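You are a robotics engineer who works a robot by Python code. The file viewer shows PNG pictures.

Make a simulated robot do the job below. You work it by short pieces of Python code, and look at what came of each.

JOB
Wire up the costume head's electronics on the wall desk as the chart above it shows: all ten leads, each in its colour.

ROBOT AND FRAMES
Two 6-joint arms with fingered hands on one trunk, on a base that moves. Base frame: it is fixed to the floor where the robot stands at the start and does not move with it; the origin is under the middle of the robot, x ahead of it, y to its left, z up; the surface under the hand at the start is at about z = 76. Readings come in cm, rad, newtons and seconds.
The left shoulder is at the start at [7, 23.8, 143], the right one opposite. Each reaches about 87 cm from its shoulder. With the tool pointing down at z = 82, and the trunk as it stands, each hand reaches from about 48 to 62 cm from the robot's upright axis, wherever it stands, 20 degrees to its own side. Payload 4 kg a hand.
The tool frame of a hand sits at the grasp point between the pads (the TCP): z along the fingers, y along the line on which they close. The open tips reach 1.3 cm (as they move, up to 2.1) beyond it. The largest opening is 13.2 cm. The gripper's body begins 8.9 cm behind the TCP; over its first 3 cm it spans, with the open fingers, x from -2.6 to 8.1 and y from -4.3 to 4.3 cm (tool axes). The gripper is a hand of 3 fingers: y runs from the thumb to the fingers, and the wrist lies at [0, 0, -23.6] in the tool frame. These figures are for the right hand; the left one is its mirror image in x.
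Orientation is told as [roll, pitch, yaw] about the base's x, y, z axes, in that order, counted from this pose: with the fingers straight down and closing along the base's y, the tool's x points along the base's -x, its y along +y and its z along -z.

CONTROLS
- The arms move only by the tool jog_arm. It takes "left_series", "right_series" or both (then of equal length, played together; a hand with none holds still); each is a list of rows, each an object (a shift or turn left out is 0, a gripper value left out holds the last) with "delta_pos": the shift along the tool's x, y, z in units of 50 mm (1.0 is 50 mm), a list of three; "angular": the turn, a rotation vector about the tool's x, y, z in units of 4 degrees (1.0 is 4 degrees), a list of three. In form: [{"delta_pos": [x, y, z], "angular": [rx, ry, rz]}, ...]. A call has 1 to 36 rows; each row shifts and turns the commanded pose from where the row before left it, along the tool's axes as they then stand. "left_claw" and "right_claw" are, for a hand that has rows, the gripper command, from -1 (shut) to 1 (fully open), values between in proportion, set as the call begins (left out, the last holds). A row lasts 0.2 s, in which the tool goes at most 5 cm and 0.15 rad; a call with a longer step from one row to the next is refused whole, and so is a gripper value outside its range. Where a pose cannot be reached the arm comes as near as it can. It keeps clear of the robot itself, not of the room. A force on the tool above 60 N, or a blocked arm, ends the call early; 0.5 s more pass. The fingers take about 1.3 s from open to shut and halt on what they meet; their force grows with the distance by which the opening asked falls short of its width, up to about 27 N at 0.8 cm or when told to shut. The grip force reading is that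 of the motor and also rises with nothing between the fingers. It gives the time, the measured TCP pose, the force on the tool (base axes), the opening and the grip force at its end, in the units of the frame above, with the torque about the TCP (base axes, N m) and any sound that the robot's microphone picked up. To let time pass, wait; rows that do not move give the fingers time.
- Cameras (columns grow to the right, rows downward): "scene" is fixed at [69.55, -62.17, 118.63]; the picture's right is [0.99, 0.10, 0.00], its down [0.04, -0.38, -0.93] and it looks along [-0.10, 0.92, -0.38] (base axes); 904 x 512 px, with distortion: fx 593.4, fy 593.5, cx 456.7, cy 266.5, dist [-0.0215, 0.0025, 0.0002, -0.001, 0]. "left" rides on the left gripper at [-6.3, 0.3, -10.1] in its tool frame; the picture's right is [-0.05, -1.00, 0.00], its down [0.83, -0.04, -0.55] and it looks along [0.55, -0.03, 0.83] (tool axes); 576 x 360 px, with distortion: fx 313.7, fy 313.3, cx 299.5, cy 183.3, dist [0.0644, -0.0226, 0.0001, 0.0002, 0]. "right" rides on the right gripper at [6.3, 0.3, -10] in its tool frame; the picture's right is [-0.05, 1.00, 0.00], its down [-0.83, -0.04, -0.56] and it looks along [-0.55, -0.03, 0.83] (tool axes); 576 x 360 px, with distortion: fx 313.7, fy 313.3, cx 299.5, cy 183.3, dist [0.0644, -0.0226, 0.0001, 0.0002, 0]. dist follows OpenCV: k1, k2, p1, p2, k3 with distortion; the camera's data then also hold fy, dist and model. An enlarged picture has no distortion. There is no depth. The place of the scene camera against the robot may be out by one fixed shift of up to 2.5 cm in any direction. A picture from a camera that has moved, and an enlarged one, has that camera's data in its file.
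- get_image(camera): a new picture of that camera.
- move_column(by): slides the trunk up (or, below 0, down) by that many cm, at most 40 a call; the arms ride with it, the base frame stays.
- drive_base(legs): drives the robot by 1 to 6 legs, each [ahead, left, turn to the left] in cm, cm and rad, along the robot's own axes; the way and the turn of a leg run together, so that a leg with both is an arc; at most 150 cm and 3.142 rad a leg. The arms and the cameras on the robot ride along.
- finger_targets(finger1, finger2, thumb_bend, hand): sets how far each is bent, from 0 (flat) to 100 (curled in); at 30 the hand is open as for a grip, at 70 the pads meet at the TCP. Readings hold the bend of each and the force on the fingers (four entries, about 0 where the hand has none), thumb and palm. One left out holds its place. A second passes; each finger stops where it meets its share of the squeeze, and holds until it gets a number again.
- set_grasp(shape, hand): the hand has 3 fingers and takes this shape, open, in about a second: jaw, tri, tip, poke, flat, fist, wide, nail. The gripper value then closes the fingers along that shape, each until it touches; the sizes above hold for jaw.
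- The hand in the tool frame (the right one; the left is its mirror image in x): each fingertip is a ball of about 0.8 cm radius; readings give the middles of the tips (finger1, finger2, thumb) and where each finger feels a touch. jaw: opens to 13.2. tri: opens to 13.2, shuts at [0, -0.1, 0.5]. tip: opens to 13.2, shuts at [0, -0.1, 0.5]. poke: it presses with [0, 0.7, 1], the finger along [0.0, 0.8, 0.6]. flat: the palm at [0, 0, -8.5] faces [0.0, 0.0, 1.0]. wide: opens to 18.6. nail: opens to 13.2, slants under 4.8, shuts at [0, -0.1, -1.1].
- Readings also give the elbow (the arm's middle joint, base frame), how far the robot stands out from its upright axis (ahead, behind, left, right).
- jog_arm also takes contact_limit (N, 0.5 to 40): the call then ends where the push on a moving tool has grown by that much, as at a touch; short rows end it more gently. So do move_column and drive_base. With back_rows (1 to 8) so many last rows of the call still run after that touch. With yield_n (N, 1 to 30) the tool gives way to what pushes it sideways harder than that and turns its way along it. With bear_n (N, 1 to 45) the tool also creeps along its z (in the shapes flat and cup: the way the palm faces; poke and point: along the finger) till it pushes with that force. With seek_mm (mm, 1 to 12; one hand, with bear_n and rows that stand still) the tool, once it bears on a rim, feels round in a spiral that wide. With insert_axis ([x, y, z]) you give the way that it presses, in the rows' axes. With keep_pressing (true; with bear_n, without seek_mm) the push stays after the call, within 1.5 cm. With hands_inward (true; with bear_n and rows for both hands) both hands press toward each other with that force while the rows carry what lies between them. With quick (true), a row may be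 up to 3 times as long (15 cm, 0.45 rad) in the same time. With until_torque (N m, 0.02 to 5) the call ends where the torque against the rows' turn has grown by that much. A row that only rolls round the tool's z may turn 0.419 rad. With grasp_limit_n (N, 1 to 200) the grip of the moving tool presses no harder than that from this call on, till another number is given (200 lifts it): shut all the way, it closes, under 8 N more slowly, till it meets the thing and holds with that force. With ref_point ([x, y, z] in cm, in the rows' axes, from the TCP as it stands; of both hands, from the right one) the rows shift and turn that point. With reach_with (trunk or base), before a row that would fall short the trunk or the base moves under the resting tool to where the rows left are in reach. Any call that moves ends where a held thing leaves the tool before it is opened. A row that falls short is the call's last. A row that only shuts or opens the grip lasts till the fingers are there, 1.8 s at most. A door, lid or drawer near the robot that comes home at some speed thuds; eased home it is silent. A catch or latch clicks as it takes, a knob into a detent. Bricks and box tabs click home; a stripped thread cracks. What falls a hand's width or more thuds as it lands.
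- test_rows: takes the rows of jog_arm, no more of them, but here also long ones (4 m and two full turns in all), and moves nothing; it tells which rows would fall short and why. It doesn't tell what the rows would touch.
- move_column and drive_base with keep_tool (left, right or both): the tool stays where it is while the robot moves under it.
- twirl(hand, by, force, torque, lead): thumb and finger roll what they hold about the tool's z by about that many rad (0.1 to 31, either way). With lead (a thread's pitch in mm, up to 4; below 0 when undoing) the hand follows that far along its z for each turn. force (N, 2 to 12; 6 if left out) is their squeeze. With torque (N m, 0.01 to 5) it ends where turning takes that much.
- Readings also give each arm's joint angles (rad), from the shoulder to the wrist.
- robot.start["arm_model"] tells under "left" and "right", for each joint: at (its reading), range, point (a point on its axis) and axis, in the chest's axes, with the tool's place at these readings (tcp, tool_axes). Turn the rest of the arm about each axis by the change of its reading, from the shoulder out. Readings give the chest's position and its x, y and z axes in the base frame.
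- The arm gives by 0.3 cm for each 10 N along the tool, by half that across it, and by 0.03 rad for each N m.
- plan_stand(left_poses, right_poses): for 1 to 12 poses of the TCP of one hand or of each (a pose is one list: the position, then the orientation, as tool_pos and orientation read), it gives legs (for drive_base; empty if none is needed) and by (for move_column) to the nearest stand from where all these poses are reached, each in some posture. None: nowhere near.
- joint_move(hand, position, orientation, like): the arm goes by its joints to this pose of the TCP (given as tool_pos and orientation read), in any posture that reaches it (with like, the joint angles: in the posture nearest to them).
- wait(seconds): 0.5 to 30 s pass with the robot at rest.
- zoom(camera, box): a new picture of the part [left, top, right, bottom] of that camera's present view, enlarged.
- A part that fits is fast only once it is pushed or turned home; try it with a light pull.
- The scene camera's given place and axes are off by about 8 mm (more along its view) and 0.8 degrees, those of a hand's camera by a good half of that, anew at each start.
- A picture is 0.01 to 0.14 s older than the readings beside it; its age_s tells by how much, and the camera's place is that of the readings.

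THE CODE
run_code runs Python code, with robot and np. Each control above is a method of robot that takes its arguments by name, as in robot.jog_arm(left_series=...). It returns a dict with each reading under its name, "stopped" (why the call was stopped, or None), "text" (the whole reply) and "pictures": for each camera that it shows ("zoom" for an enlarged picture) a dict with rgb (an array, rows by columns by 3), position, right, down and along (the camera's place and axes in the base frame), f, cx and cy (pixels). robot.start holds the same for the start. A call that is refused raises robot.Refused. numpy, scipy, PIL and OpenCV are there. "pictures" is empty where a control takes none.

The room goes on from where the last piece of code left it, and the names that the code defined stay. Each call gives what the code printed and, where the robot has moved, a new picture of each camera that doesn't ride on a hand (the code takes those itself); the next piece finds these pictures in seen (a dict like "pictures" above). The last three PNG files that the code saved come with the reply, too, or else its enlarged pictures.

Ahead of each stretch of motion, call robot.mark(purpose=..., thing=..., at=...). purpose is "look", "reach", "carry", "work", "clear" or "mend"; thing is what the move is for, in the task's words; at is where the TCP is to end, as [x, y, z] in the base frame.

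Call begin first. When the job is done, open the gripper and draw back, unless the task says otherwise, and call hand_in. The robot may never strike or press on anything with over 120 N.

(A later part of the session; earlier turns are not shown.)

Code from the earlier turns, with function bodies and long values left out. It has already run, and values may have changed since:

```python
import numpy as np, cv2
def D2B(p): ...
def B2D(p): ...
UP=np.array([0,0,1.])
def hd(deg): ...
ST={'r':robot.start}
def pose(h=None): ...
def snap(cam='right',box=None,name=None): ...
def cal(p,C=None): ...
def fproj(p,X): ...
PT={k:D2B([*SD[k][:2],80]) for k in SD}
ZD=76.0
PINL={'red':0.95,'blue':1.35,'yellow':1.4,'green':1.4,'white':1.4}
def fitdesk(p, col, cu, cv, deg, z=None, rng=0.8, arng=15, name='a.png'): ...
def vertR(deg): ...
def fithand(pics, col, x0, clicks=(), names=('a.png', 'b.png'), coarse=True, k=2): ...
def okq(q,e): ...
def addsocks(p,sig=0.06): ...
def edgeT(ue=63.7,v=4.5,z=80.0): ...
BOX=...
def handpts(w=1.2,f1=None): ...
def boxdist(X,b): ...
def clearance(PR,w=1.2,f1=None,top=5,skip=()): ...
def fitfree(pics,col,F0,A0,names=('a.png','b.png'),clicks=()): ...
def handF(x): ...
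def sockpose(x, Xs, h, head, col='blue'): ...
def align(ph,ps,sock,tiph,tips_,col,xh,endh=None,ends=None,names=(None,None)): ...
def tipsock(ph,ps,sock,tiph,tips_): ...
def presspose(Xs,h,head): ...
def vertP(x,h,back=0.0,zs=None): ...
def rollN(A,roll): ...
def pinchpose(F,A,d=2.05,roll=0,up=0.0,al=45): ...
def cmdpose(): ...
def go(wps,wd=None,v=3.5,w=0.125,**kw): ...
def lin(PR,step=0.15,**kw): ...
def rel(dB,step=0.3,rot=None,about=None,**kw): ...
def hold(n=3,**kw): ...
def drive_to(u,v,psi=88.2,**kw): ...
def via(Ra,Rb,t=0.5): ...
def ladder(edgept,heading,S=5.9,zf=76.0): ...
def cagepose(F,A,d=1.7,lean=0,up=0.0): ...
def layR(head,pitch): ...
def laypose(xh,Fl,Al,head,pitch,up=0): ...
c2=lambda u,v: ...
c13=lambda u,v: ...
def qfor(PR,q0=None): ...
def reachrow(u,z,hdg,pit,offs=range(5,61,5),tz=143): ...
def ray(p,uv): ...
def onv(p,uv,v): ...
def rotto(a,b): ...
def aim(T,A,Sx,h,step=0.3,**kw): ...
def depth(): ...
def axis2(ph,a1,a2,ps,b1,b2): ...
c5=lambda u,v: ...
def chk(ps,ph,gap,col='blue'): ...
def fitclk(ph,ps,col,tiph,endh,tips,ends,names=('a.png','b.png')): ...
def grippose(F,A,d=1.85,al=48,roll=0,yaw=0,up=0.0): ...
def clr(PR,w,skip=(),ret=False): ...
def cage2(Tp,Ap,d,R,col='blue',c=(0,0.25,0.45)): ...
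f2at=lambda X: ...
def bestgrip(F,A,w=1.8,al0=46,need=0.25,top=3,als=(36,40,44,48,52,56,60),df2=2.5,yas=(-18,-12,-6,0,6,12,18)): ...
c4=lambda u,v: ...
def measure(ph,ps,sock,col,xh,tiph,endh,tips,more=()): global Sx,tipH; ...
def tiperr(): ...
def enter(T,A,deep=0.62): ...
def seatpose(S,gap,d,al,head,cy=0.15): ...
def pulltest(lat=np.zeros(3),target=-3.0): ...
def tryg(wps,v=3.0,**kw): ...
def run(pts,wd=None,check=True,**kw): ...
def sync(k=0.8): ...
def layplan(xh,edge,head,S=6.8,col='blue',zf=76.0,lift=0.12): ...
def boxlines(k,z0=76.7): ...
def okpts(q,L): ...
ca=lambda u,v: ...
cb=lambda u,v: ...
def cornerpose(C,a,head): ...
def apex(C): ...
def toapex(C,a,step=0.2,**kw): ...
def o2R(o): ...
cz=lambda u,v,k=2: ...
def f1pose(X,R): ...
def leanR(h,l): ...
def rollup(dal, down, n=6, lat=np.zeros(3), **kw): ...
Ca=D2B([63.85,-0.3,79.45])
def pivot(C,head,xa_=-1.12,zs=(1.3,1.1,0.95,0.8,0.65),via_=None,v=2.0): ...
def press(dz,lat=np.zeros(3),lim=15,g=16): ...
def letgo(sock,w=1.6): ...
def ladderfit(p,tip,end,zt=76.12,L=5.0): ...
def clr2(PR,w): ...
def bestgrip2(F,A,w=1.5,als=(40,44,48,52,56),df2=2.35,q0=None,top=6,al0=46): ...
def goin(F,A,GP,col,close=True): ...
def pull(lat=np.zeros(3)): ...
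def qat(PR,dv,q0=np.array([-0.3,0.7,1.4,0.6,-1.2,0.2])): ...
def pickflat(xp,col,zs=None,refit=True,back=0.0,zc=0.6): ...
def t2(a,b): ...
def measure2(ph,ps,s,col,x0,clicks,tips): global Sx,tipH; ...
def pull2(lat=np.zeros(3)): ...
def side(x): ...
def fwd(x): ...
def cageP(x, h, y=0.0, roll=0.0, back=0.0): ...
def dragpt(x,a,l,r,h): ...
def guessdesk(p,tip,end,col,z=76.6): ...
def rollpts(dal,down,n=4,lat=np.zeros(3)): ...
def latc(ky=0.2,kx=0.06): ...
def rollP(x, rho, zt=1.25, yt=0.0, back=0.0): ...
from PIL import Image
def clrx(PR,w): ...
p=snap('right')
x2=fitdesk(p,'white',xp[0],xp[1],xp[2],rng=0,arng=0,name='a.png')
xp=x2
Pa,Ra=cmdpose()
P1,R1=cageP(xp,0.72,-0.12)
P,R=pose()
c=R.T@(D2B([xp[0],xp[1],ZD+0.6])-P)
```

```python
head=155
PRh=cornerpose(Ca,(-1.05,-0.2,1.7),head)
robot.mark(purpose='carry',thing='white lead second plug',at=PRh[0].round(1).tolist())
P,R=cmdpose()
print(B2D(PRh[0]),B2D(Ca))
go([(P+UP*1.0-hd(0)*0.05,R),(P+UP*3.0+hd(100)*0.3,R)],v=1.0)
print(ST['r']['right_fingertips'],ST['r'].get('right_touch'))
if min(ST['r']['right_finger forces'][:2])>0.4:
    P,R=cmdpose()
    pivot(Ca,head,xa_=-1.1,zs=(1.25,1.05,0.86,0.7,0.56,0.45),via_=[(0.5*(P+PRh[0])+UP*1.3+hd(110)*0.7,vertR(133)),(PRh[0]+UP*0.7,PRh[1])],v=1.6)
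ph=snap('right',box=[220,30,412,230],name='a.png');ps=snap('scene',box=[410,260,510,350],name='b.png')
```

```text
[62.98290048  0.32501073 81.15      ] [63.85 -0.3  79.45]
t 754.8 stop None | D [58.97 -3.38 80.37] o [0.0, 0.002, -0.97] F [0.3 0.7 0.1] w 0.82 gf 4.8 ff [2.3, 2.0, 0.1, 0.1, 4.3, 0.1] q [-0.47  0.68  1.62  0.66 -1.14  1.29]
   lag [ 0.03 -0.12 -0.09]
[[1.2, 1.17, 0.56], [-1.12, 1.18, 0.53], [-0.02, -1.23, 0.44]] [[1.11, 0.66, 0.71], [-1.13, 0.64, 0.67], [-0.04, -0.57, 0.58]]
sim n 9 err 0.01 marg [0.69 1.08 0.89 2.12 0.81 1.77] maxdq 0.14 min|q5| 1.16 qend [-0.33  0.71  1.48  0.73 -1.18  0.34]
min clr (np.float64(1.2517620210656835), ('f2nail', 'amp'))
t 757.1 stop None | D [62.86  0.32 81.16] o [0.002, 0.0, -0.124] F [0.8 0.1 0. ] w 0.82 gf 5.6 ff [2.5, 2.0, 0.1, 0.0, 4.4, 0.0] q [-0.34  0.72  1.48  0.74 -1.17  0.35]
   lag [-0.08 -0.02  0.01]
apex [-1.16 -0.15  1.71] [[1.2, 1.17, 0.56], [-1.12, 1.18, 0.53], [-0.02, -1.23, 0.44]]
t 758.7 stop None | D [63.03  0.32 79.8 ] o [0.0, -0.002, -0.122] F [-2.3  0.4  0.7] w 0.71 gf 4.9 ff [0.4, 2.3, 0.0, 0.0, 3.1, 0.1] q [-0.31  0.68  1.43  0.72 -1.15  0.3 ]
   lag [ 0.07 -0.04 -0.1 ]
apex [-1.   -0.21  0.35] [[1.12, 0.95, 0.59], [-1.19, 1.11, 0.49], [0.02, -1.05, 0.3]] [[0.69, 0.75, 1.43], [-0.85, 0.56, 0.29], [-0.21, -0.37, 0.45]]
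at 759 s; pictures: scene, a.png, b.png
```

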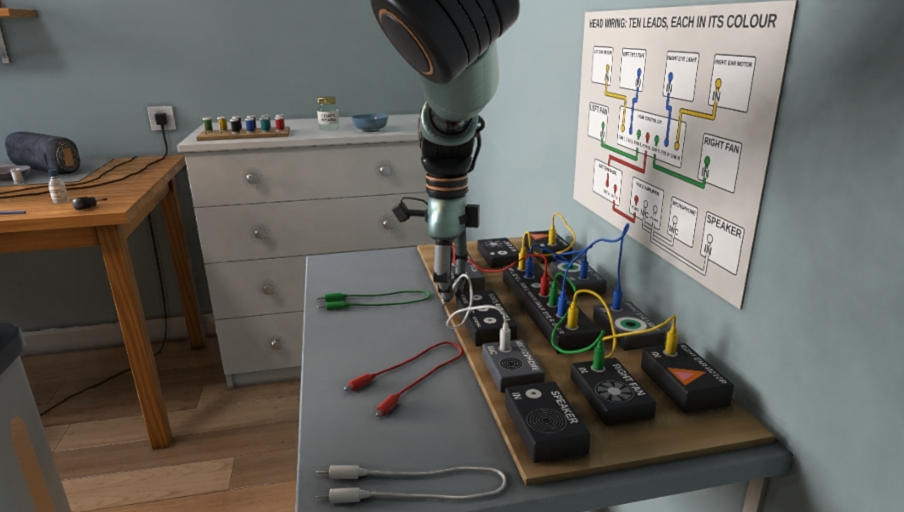

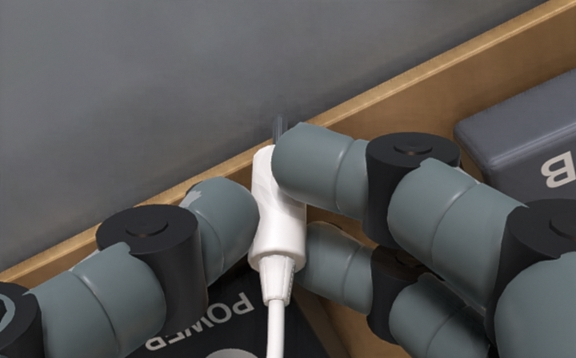

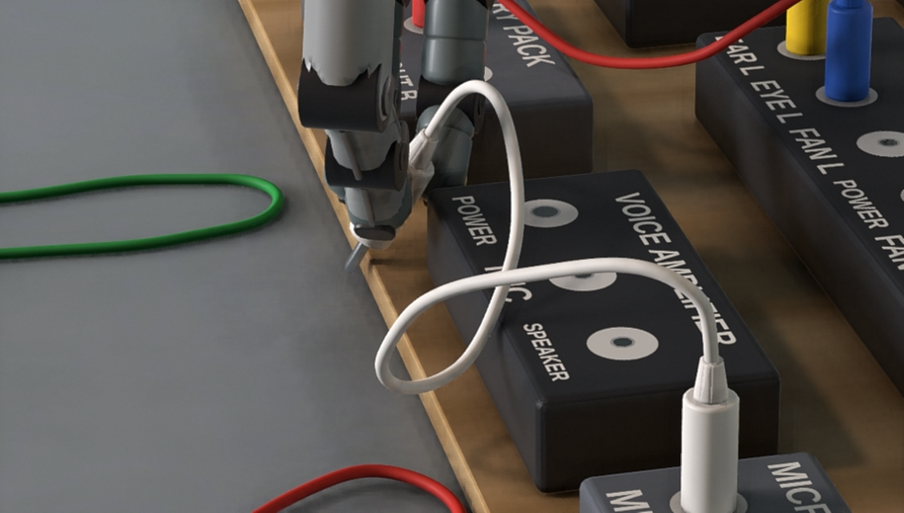

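```python
xh=fithand([ph,ps],'white',np.array([0,-0.1,0.8,30,0.]),clicks=[(0,'tip',(280,116)),(1,'tip',(348,268)),(0,'end',(276,302)),(1,'end',(430,133))])
print(B2D(PT['mic']))
for head in range(-180,181,15):
    PR=sockpose(xh,PT['aMIC'],0.1,head,'white');q,e,m=qfor(PR)
    # straightened
    print(head,'e %.2f m %.2f'%(e,m),q.round(2),clr(PR,1.2,ret=True))
```

```text
in hand [ 0.    0.19  0.74 28.76  3.58] score [np.float64(0.16), np.float64(-0.14)] click 0.083
   tip s 0.45 dist 1.28 [ 0.9   0.74 -0.55]
   tip s -0.74 dist 1.34 [-0.84  0.97  0.39]
   tip s -0.46 dist 1.23 [ 0.23 -1.21 -0.04]
[ 66.36725147 -17.33834867  79.11856295]
-180 e 0.00 m 0.71 [-0.24  0.85  0.92  1.53 -1.29  2.2 ] (np.float64(0.1606484344621748), ('f1nail', 'amp'))
-165 e 0.00 m 0.59 [-0.13  0.81  0.86  1.34 -1.41  2.01] (np.float64(0.1606484344621748), ('f1nail', 'amp'))
-150 e 0.01 m 0.50 [-0.05  0.77  0.85  1.15 -1.5   1.83] (np.float64(0.1606484344621748), ('f1nail', 'amp'))
-135 e 0.00 m 0.44 [-0.    0.73  0.88  0.98 -1.57  1.66] (np.float64(0.1606484344621748), ('f1nail', 'amp'))
-120 e 0.00 m 0.40 [ 0.01  0.69  0.94  0.82 -1.61  1.49] (np.float64(0.1606484344621748), ('f1nail', 'amp'))
-105 e 0.00 m 0.36 [-0.01  0.66  1.03  0.68 -1.64  1.33] (np.float64(0.1606484344621748), ('f1nail', 'amp'))
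-90 e 0.00 m 0.35 [-0.05  0.62  1.14  0.54 -1.66  1.16] (np.float64(0.1606484344621748), ('f1nail', 'amp'))
-75 e 0.00 m 0.36 [-0.11  0.59  1.25  0.4  -1.65  0.99] (np.float64(0.1606484344621748), ('f1nail', 'amp'))
-60 e 0.00 m 0.39 [-0.18  0.56  1.36  0.28 -1.62  0.81] (np.float64(0.1606484344621748), ('f1nail', 'amp'))
-45 e 0.00 m 0.45 [-0.26  0.54  1.46  0.18 -1.56  0.64] (np.float64(0.1606484344621748), ('f1nail', 'amp'))
-30 e 0.01 m 0.54 [-0.35  0.53  1.55  0.09 -1.47  0.46] (np.float64(0.1606484344621748), ('f1nail', 'amp'))
-15 e 0.00 m 0.66 [-0.45  0.54  1.63  0.02 -1.35  0.29] (np.float64(0.1606484344621748), ('f1nail', 'amp'))
0 e 0.00 m 0.61 [-0.54  0.56  1.69 -0.02 -1.2   0.13] (np.float64(0.1606484344621748), ('f1nail', 'amp'))
15 e 0.00 m 0.51 [-0.64  0.61  1.72 -0.03 -1.03 -0.02] (np.float64(0.1606484344621748), ('f1nail', 'amp'))
30 e 0.00 m 0.42 [-0.73  0.67  1.73 -0.03 -0.85 -0.17] (np.float64(0.1606484344621748), ('f1nail', 'amp'))
45 e 0.00 m 0.35 [-0.8   0.74  1.71 -0.01 -0.65 -0.33] (np.float64(0.1606484344621748), ('f1nail', 'amp'))
60 e 0.00 m 0.29 [-0.86  0.81  1.67  0.05 -0.45 -0.53] (np.float64(0.1606484344621748), ('f1nail', 'amp'))
75 e 0.01 m 0.27 [-0.89  0.87  1.61  0.29 -0.25 -0.93] (np.float64(0.1606484344621748), ('f1nail', 'amp'))
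90 e 0.01 m 0.27 [-0.88  0.92  1.52  1.24 -0.16 -2.05] (np.float64(0.1606484344621748), ('f1nail', 'amp'))
105 e 0.00 m 0.03 [-0.84  0.95  1.43  1.96 -0.3  -2.97] (np.float64(0.1606484344621748), ('f1nail', 'amp'))
120 e 6.11 m 0.00 [-0.76  0.95  1.32  2.05 -0.51 -3.  ] (np.float64(0.1606484344621748), ('f1nail', 'amp'))
135 e 10.37 m 0.00 [-0.65  0.94  1.21  1.99 -0.73 -3.  ] (np.float64(0.1606484344621748), ('f1nail', 'amp'))
150 e 0.00 m 0.43 [-0.52  0.92  1.1   1.87 -0.94  2.57] (np.float64(0.1606484344621748), ('f1nail', 'amp'))
165 e 0.00 m 0.61 [-0.37  0.89  1.    1.71 -1.13  2.39] (np.float64(0.1606484344621748), ('f1nail', 'amp'))
180 e 0.00 m 0.71 [-0.24  0.85  0.92  1.53 -1.29  2.2 ] (np.float64(0.1606484344621748), ('f1nail', 'amp'))
at 759 s; pictures: a.png, b.png
```

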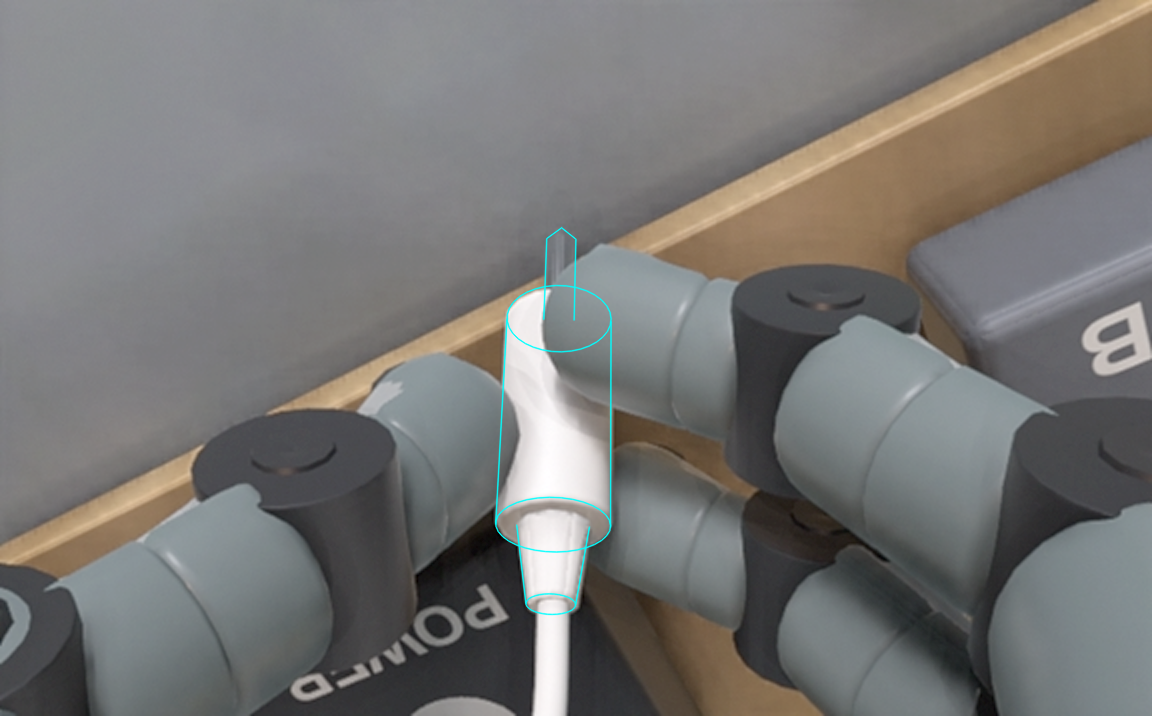

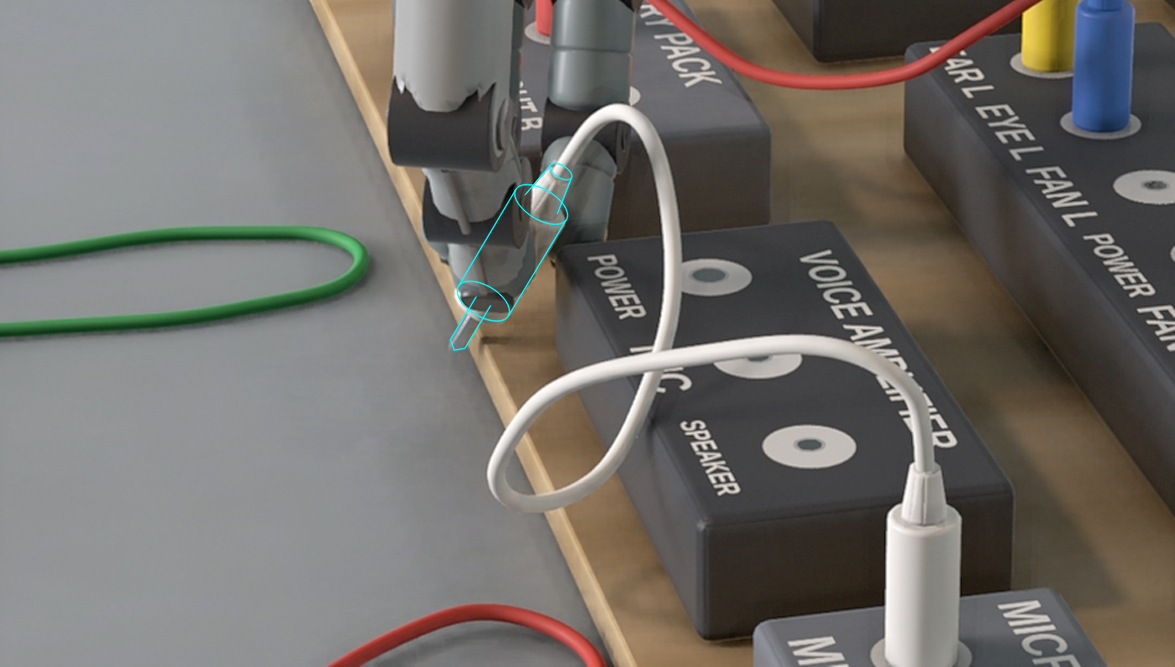

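```python
head=-20;s='aMIC';col='white'
PS=sockpose(xh,PT[s],2.4,head,col)
robot.mark(purpose='carry',thing='white lead second plug to amplifier MIC',at=PS[0].round(1).tolist())
P,R=cmdpose()
print(B2D(P),B2D(PS[0]))
w1=(P+UP*1.6+R[:,0]*0.4,R);w2=(P+UP*4.0+(PS[0]-P)*[0.15,0.15,0],via(R,PS[1],0.3));w3=(PS[0]+UP*0.8+(P-PS[0])*[0.2,0.2,0],via(R,PS[1],0.9))
tryg([w1,w2,w3,PS],v=1.6)
print(ST['r']['right_fingertips'],ST['r'].get('right_touch'))
def sbox(X,w=64,h=None,dz=2.0):
    q=cal(snap('scene'));c=fproj(q,X+UP*dz)[0];h=h or w*512/904
    return [int(c[0]-w/2),int(c[1]-h/2),int(c[0]+w/2),int(c[1]+h/2)]
ph=snap('right',box=[220,30,412,230],name='a.png');sb=sbox(PT[s],100,dz=2.5);ps=snap('scene',box=sb,name='b.png')
```

```text
[62.95962435  0.35260296 79.8973    ] [66.10269873 -6.38760751 83.90552542]
sim n 9 err 0.00 marg [0.7  0.99 0.8  2.14 0.54 2.58] maxdq 0.12 min|q5| 1.18 qend [-0.45  0.59  1.7   0.09 -1.45  0.37]
min clr (np.float64(2.7571874090173027), ('thnail', 'amp'))
t 761.1 stop None | D [66.01 -6.44 83.83] o [-0.073, -0.502, 0.117] F [-0.2  0.1  0. ] w 0.71 gf 5.4 ff [0.4, 2.9, 0.1, 0.1, 3.1, 0.0] q [-0.46  0.59  1.7   0.09 -1.44  0.38]
   lag [-0.09 -0.06 -0.08]
[[1.12, 0.95, 0.59], [-1.19, 1.11, 0.49], [0.02, -1.05, 0.3]] [[0.64, 0.65, 1.39], [-0.82, 0.67, 0.29], [-0.24, -0.41, 0.41]]
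at 761 s; pictures: scene, a.png, b.png
```

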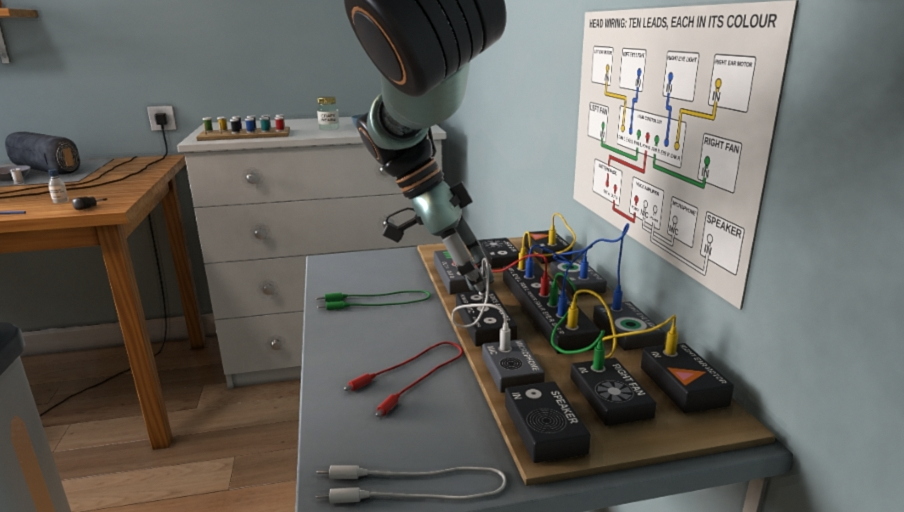

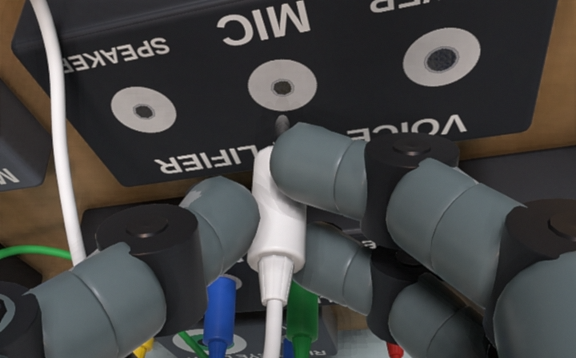

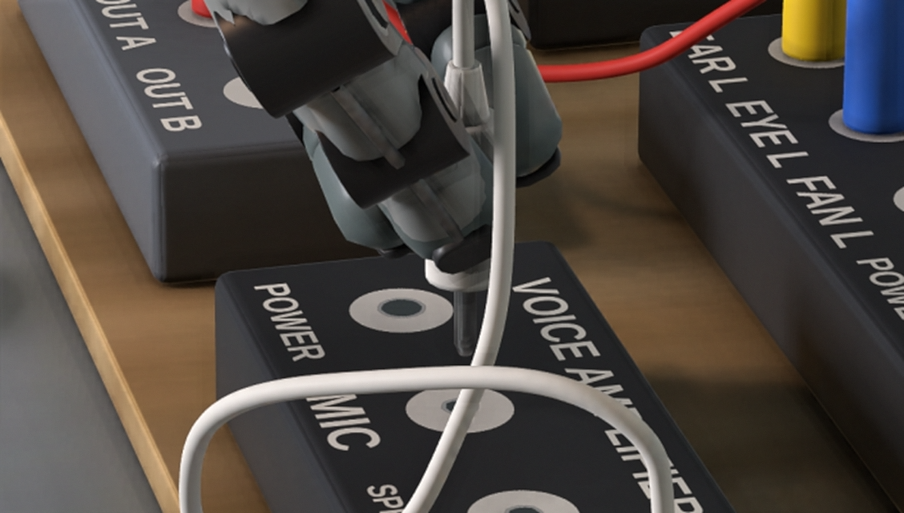

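```python
print(ps['rgb'].shape,ph['rgb'].shape)
qs=cal(ps)
for k in ('aPOW','aMIC','aSPK'): print(k,fproj(qs,PT[k])[0],fproj(cal(ph),PT[k])[0])
Image.fromarray(ps['rgb'][260:460,330:560]).resize((920,800),Image.BICUBIC).save('b.png')
Image.fromarray(ph['rgb'][40:190,200:370]).resize((850,750),Image.BICUBIC).save('a.png')
```

```text
(513, 904, 3) (358, 576, 3)
aPOW [398.7335498  308.94397608] [441.91093621  56.79879772]
aMIC [457.55465972 407.39514665] [282.49683336  85.04640724]
aSPK [521.15336333 514.64292035] [143.70839104 109.27763845]
at 761 s; pictures: b.png, a.png
```

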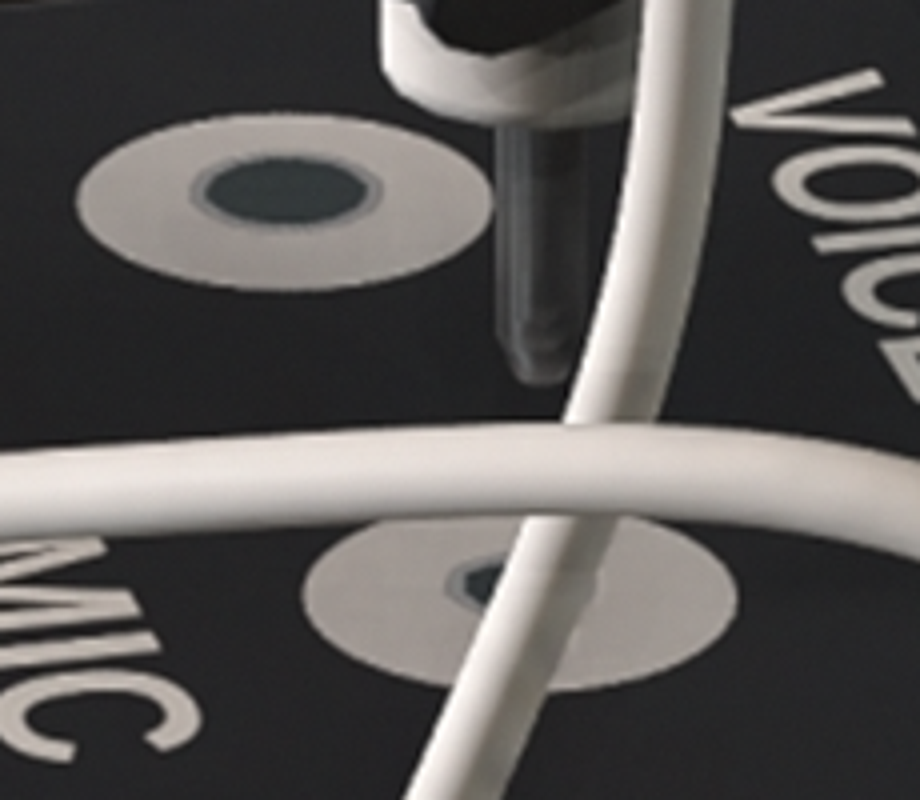

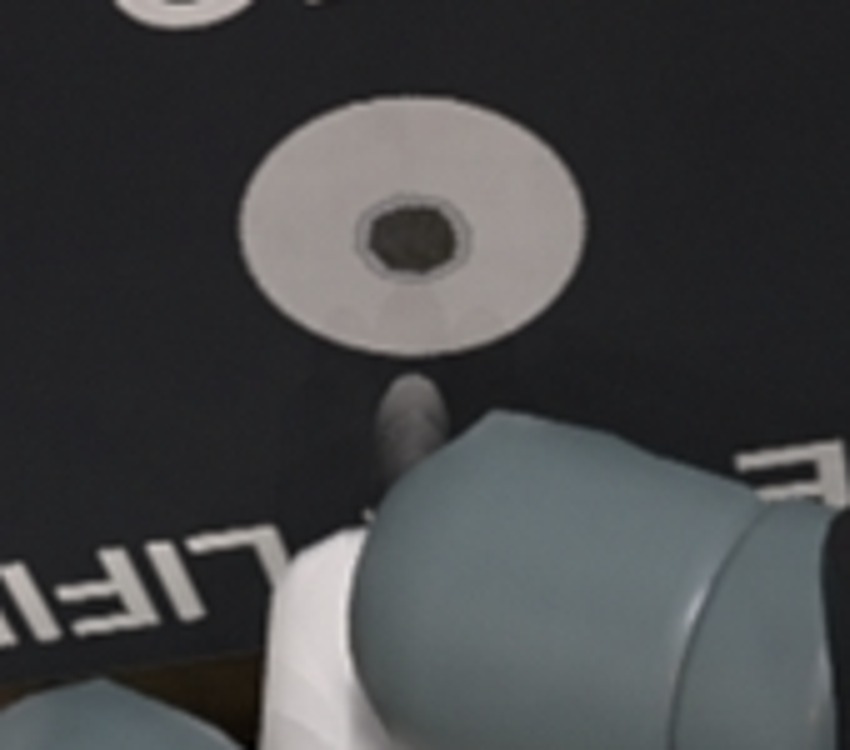

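```python
T,A,xh=measure(ph,ps,s,col,xh,(282.4,117),(276,302),(466,355),more=[(1,'end',(464,66))])
```

```text
tip-socket [0.1  0.01 0.92] [[281.9, 86.1], [459.5, 408.6]]
in hand [-0.1   0.25  0.82 28.08  4.34] score [np.float64(0.26), np.float64(0.14)] click 0.048
   tip s 0.43 dist 1.36 [ 1.02  0.67 -0.6 ]
   tip s -0.73 dist 1.22 [-0.74  0.92  0.32]
   tip s -0.50 dist 1.31 [ 0.36 -1.26 -0.08]
axis [ 0.015  0.008 -1.   ] sock-PT [ 0.03 -0.02 -0.01]
at 761 s; pictures: none, as the robot has not moved
```

```python
robot.mark(purpose='work',thing='white plug into amplifier MIC',at=(pose()[0]-UP*2.3).round(1).tolist())
d=enter(T,A)
ph=snap('right',box=[220,30,412,230]);ps=snap('scene',box=sb);chk(ps,ph,PINL[col]-d,col);print(ST['r']['right_fingertips'],ST['r'].get('right_touch'))
```

```text
t 762.2 stop None | D [66.14 -6.22 83.41] o [-0.085, -0.487, 0.12] F [-0.2 -0.5 -0.7] w 0.71 gf 5.0 ff [0.3, 2.9, 0.1, 0.1, 3.1, 0.0] q [-0.44  0.59  1.67  0.12 -1.44  0.36]
   lag [0.14 0.17 0.06]
   tip rel socket [0.18 0.2  0.49]
t 763.9 stop None | D [66.05 -6.5  82.33] o [-0.085, -0.482, 0.12] F [-0.5  0.1  2.4] w 0.44 gf 4.8 ff [1.6, 2.6, 0.0, 0.0, 3.5, 0.1] q [-0.43  0.57  1.64  0.09 -1.41  0.35]
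   lag [ 0.12 -0.04  0.06]
   tip rel socket [ 0.07 -0.07 -0.59]
[[1.22, 0.78, 0.57], [-1.22, 1.0, 0.55], [-0.04, -1.12, 0.44]] [[0.73, 0.68, 1.42], [-0.84, 0.64, 0.41], [-0.18, -0.49, 0.4]]
at 764 s; pictures: scene, z.png, a.png, b.png
```

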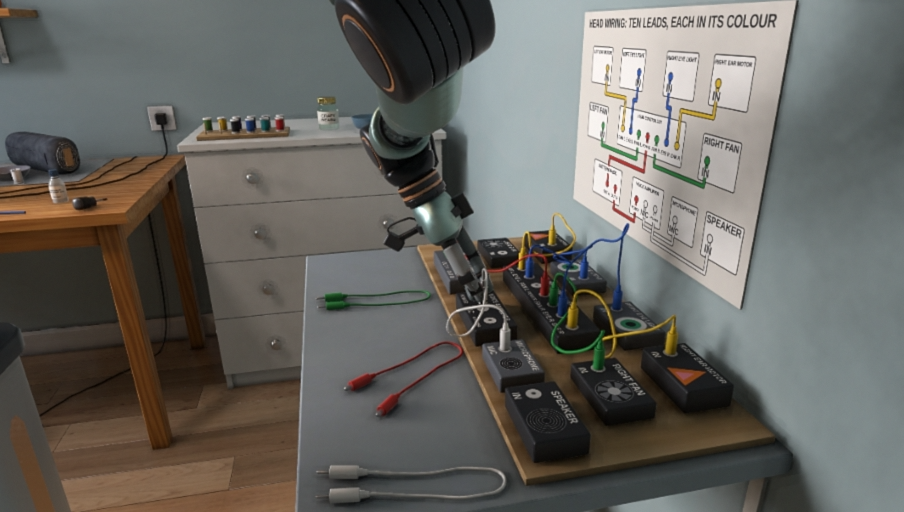

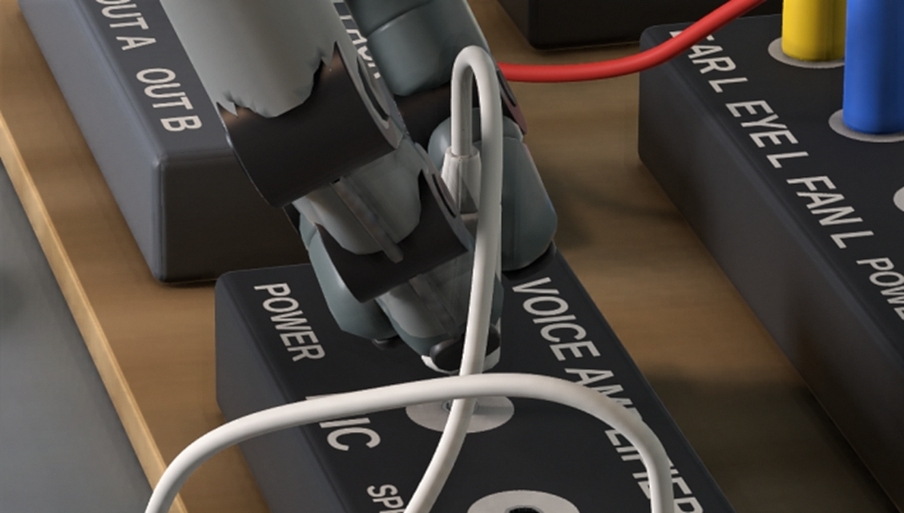

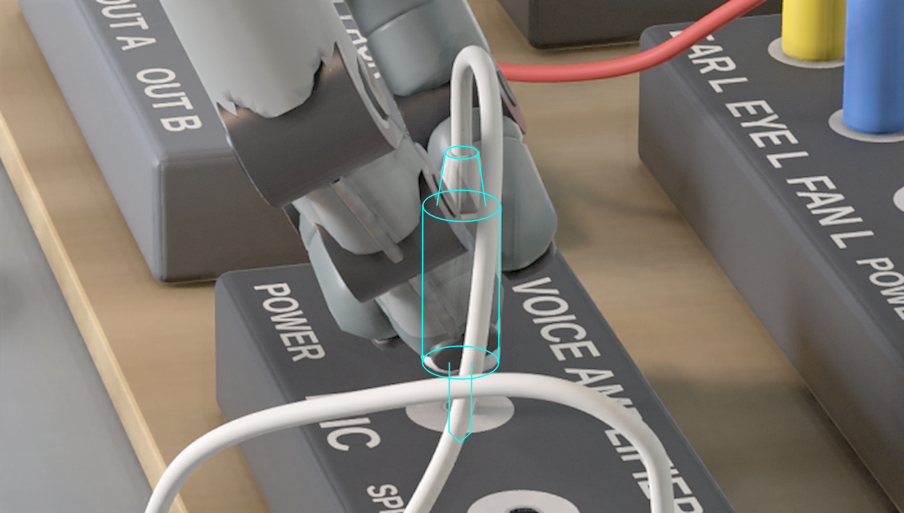

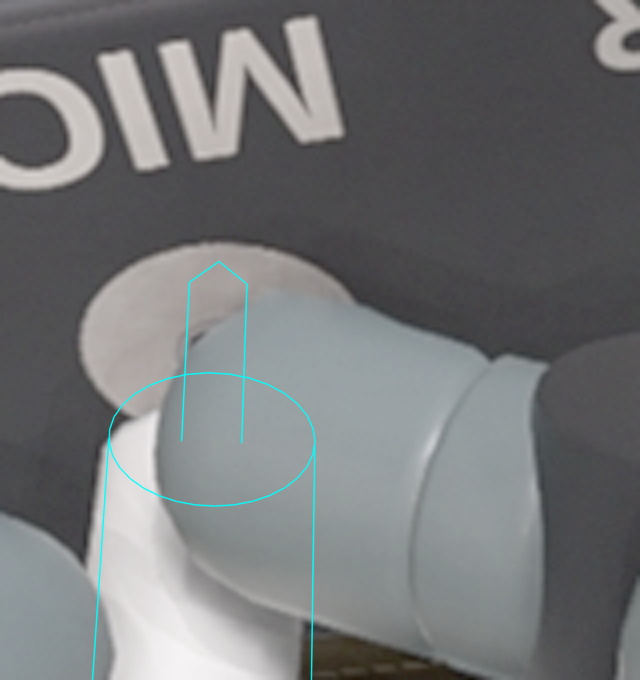

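```python
run(rollpts(xh[3]-22,0.35,n=4),wd=0,grasp_limit_n=8)
print(ST['r']['right_fingertips'],ST['r'].get('right_touch'))
r=press(1.35,lat=latc(0.2,0),lim=16)
ph=snap('right',box=[220,30,412,230]);ps=snap('scene',box=sb);chk(ps,ph,0,col)
```

```text
t 765.2 stop None | D [65.99 -6.51 82.02] o [-0.064, -0.385, 0.115] F [ 0.5 -0.2  3.3] w 0.37 gf 7.9 ff [0.0, 6.1, 0.1, 0.0, 6.5, 0.1] q [-0.47  0.65  1.64  0.26 -1.33  0.35]
   lag [ 0.05 -0.05  0.01]
[[1.2, 0.44, 0.3], [-1.22, 1.0, 0.55], [0.02, -0.96, 0.23]] [None, [-0.81, 0.56, 0.39], [-0.16, -0.29, 0.43]]
t 767.7 stop None | D [65.97 -6.61 81.22] o [-0.061, -0.391, 0.114] F [ 2.5 -0.8 16.5] w 0.29 gf 16.1 ff [0.0, 15.6, 0.0, 0.1, 15.6, 0.0] q [-0.46  0.62  1.61  0.23 -1.31  0.33]
   lag [0.07 0.05 0.56]
[[1.24, -0.01, 0.21], [-1.23, 1.02, 0.36], [0.02, -0.77, 0.27]] [None, [-0.8, 0.66, 0.2], [-0.02, -0.14, 0.33]] [1.06228666 1.81228666 1.52228666]
at 768 s; pictures: scene, z.png, a.png, b.png
```

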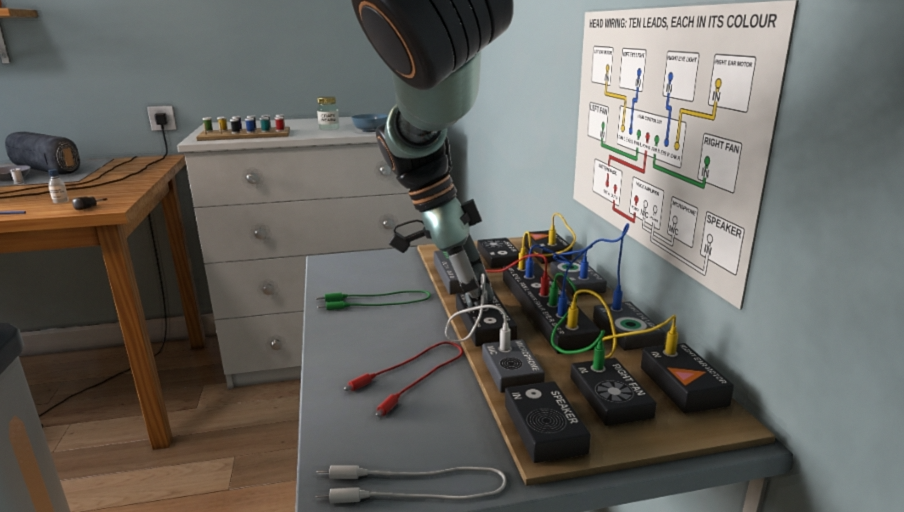

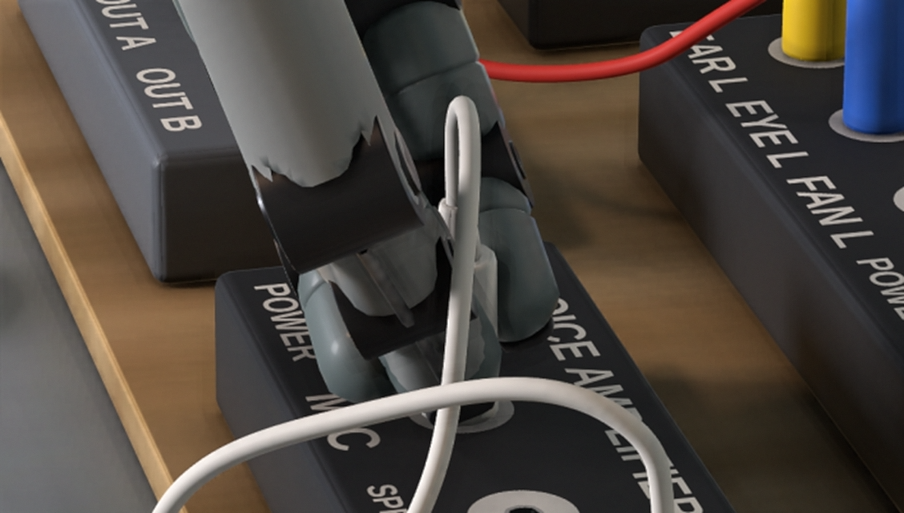

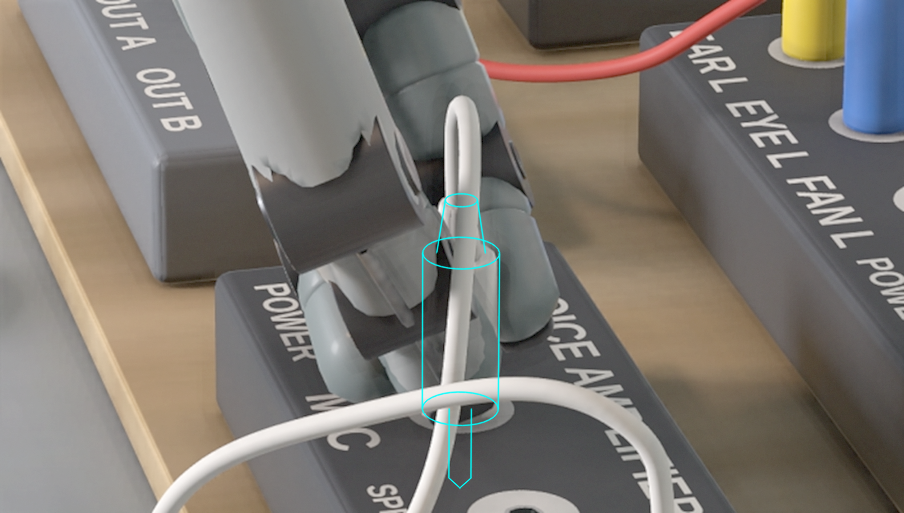

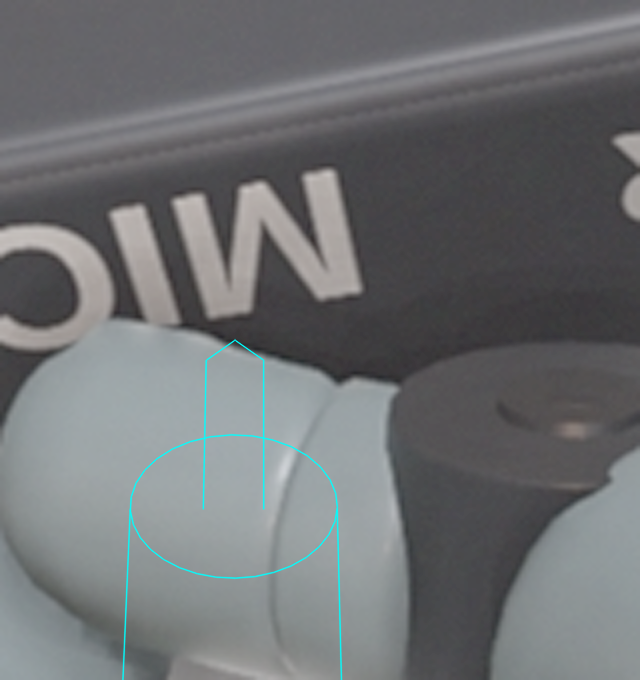

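```python
robot.mark(purpose='work',thing='white plug in amplifier MIC: light pull test',at=pose()[0].round(1).tolist())
fz=pull2(-latc(0.1,0));print(fz,ST['r']['right_fingertips'],ST['r'].get('right_touch'))
ph=snap('right',box=[220,30,412,230]);ps=snap('scene',box=sb);chk(ps,ph,0,col)
```

```text
t 768.8 stop None | D [66.04 -6.63 81.45] o [-0.064, -0.382, 0.113] F [ 0.6 -0.5 -1. ] w 0.18 gf 4.4 ff [0.0, 5.9, 0.0, 0.0, 4.4, 0.0] q [-0.46  0.64  1.63  0.25 -1.32  0.34]
   lag [ 0.12 -0.07 -0.13]
t 769.5 stop None | D [66.06 -6.63 81.5 ] o [-0.064, -0.38, 0.113] F [-0.6  1.1 -2.2] w 0.21 gf 9.1 ff [0.8, 4.8, 0.0, 0.1, 4.2, 0.0] q [-0.46  0.64  1.63  0.25 -1.32  0.34]
   lag [ 0.08 -0.03 -0.1 ]
-2.2 [[1.21, 0.24, 0.25], [-1.17, 1.08, 0.51], [-0.05, -0.95, 0.39]] [[0.5, 0.35, 0.46], [-0.77, 0.77, 0.39], [-0.17, -0.33, 0.35]]
at 769 s; pictures: scene, z.png, a.png, b.png
```

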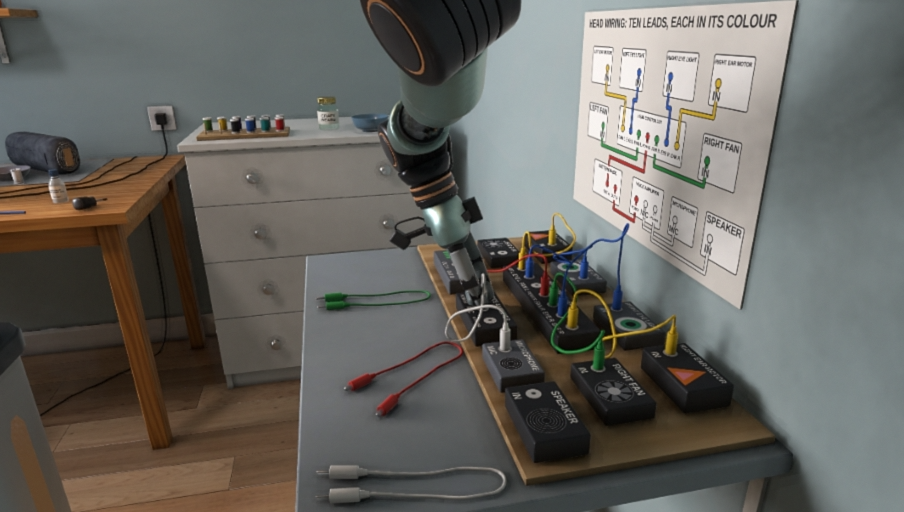

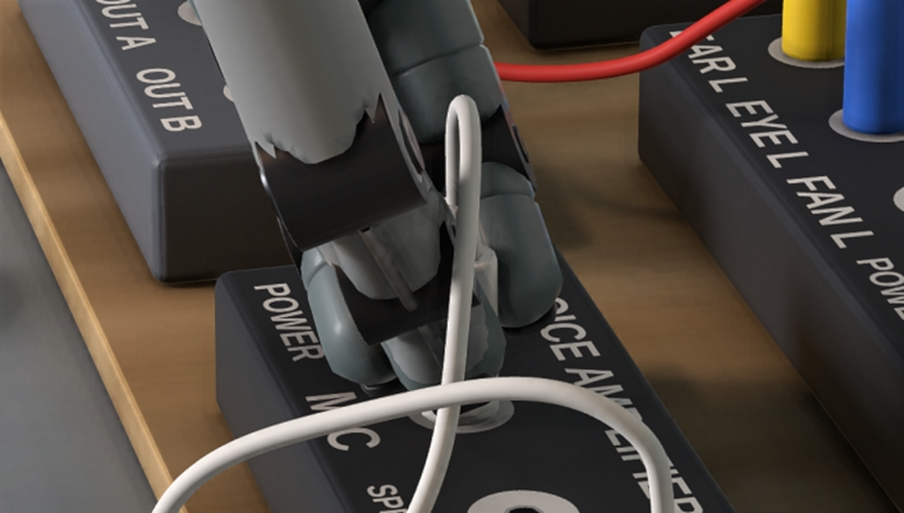

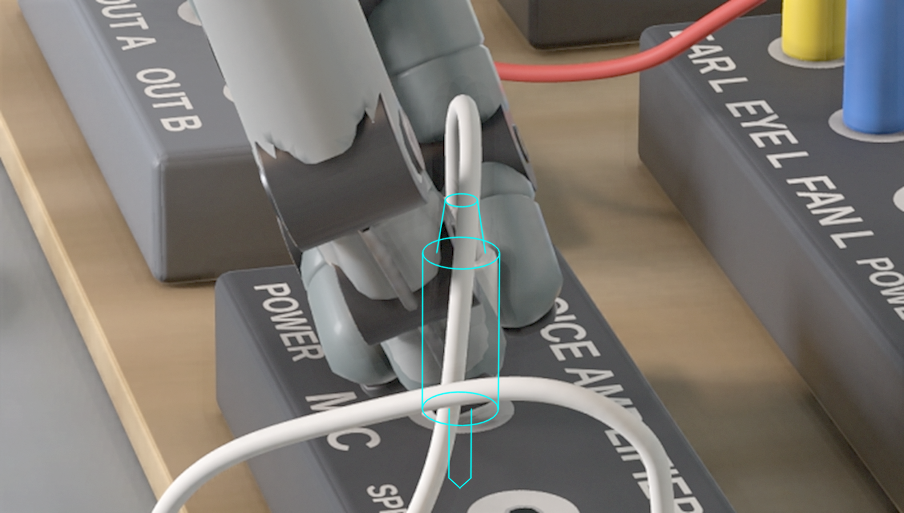

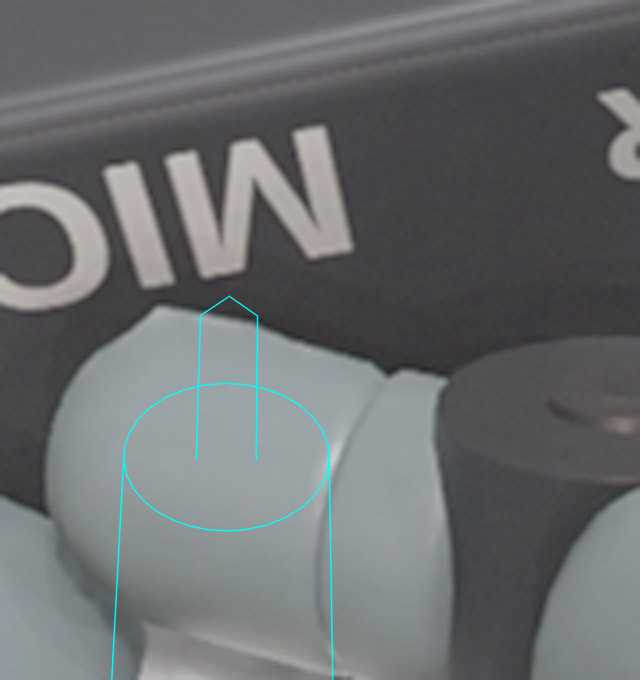

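```python
pg=snap('scene',box=[305,270,445,349],name='a.png')
```

```text
at 769 s; pictures: a.png
```

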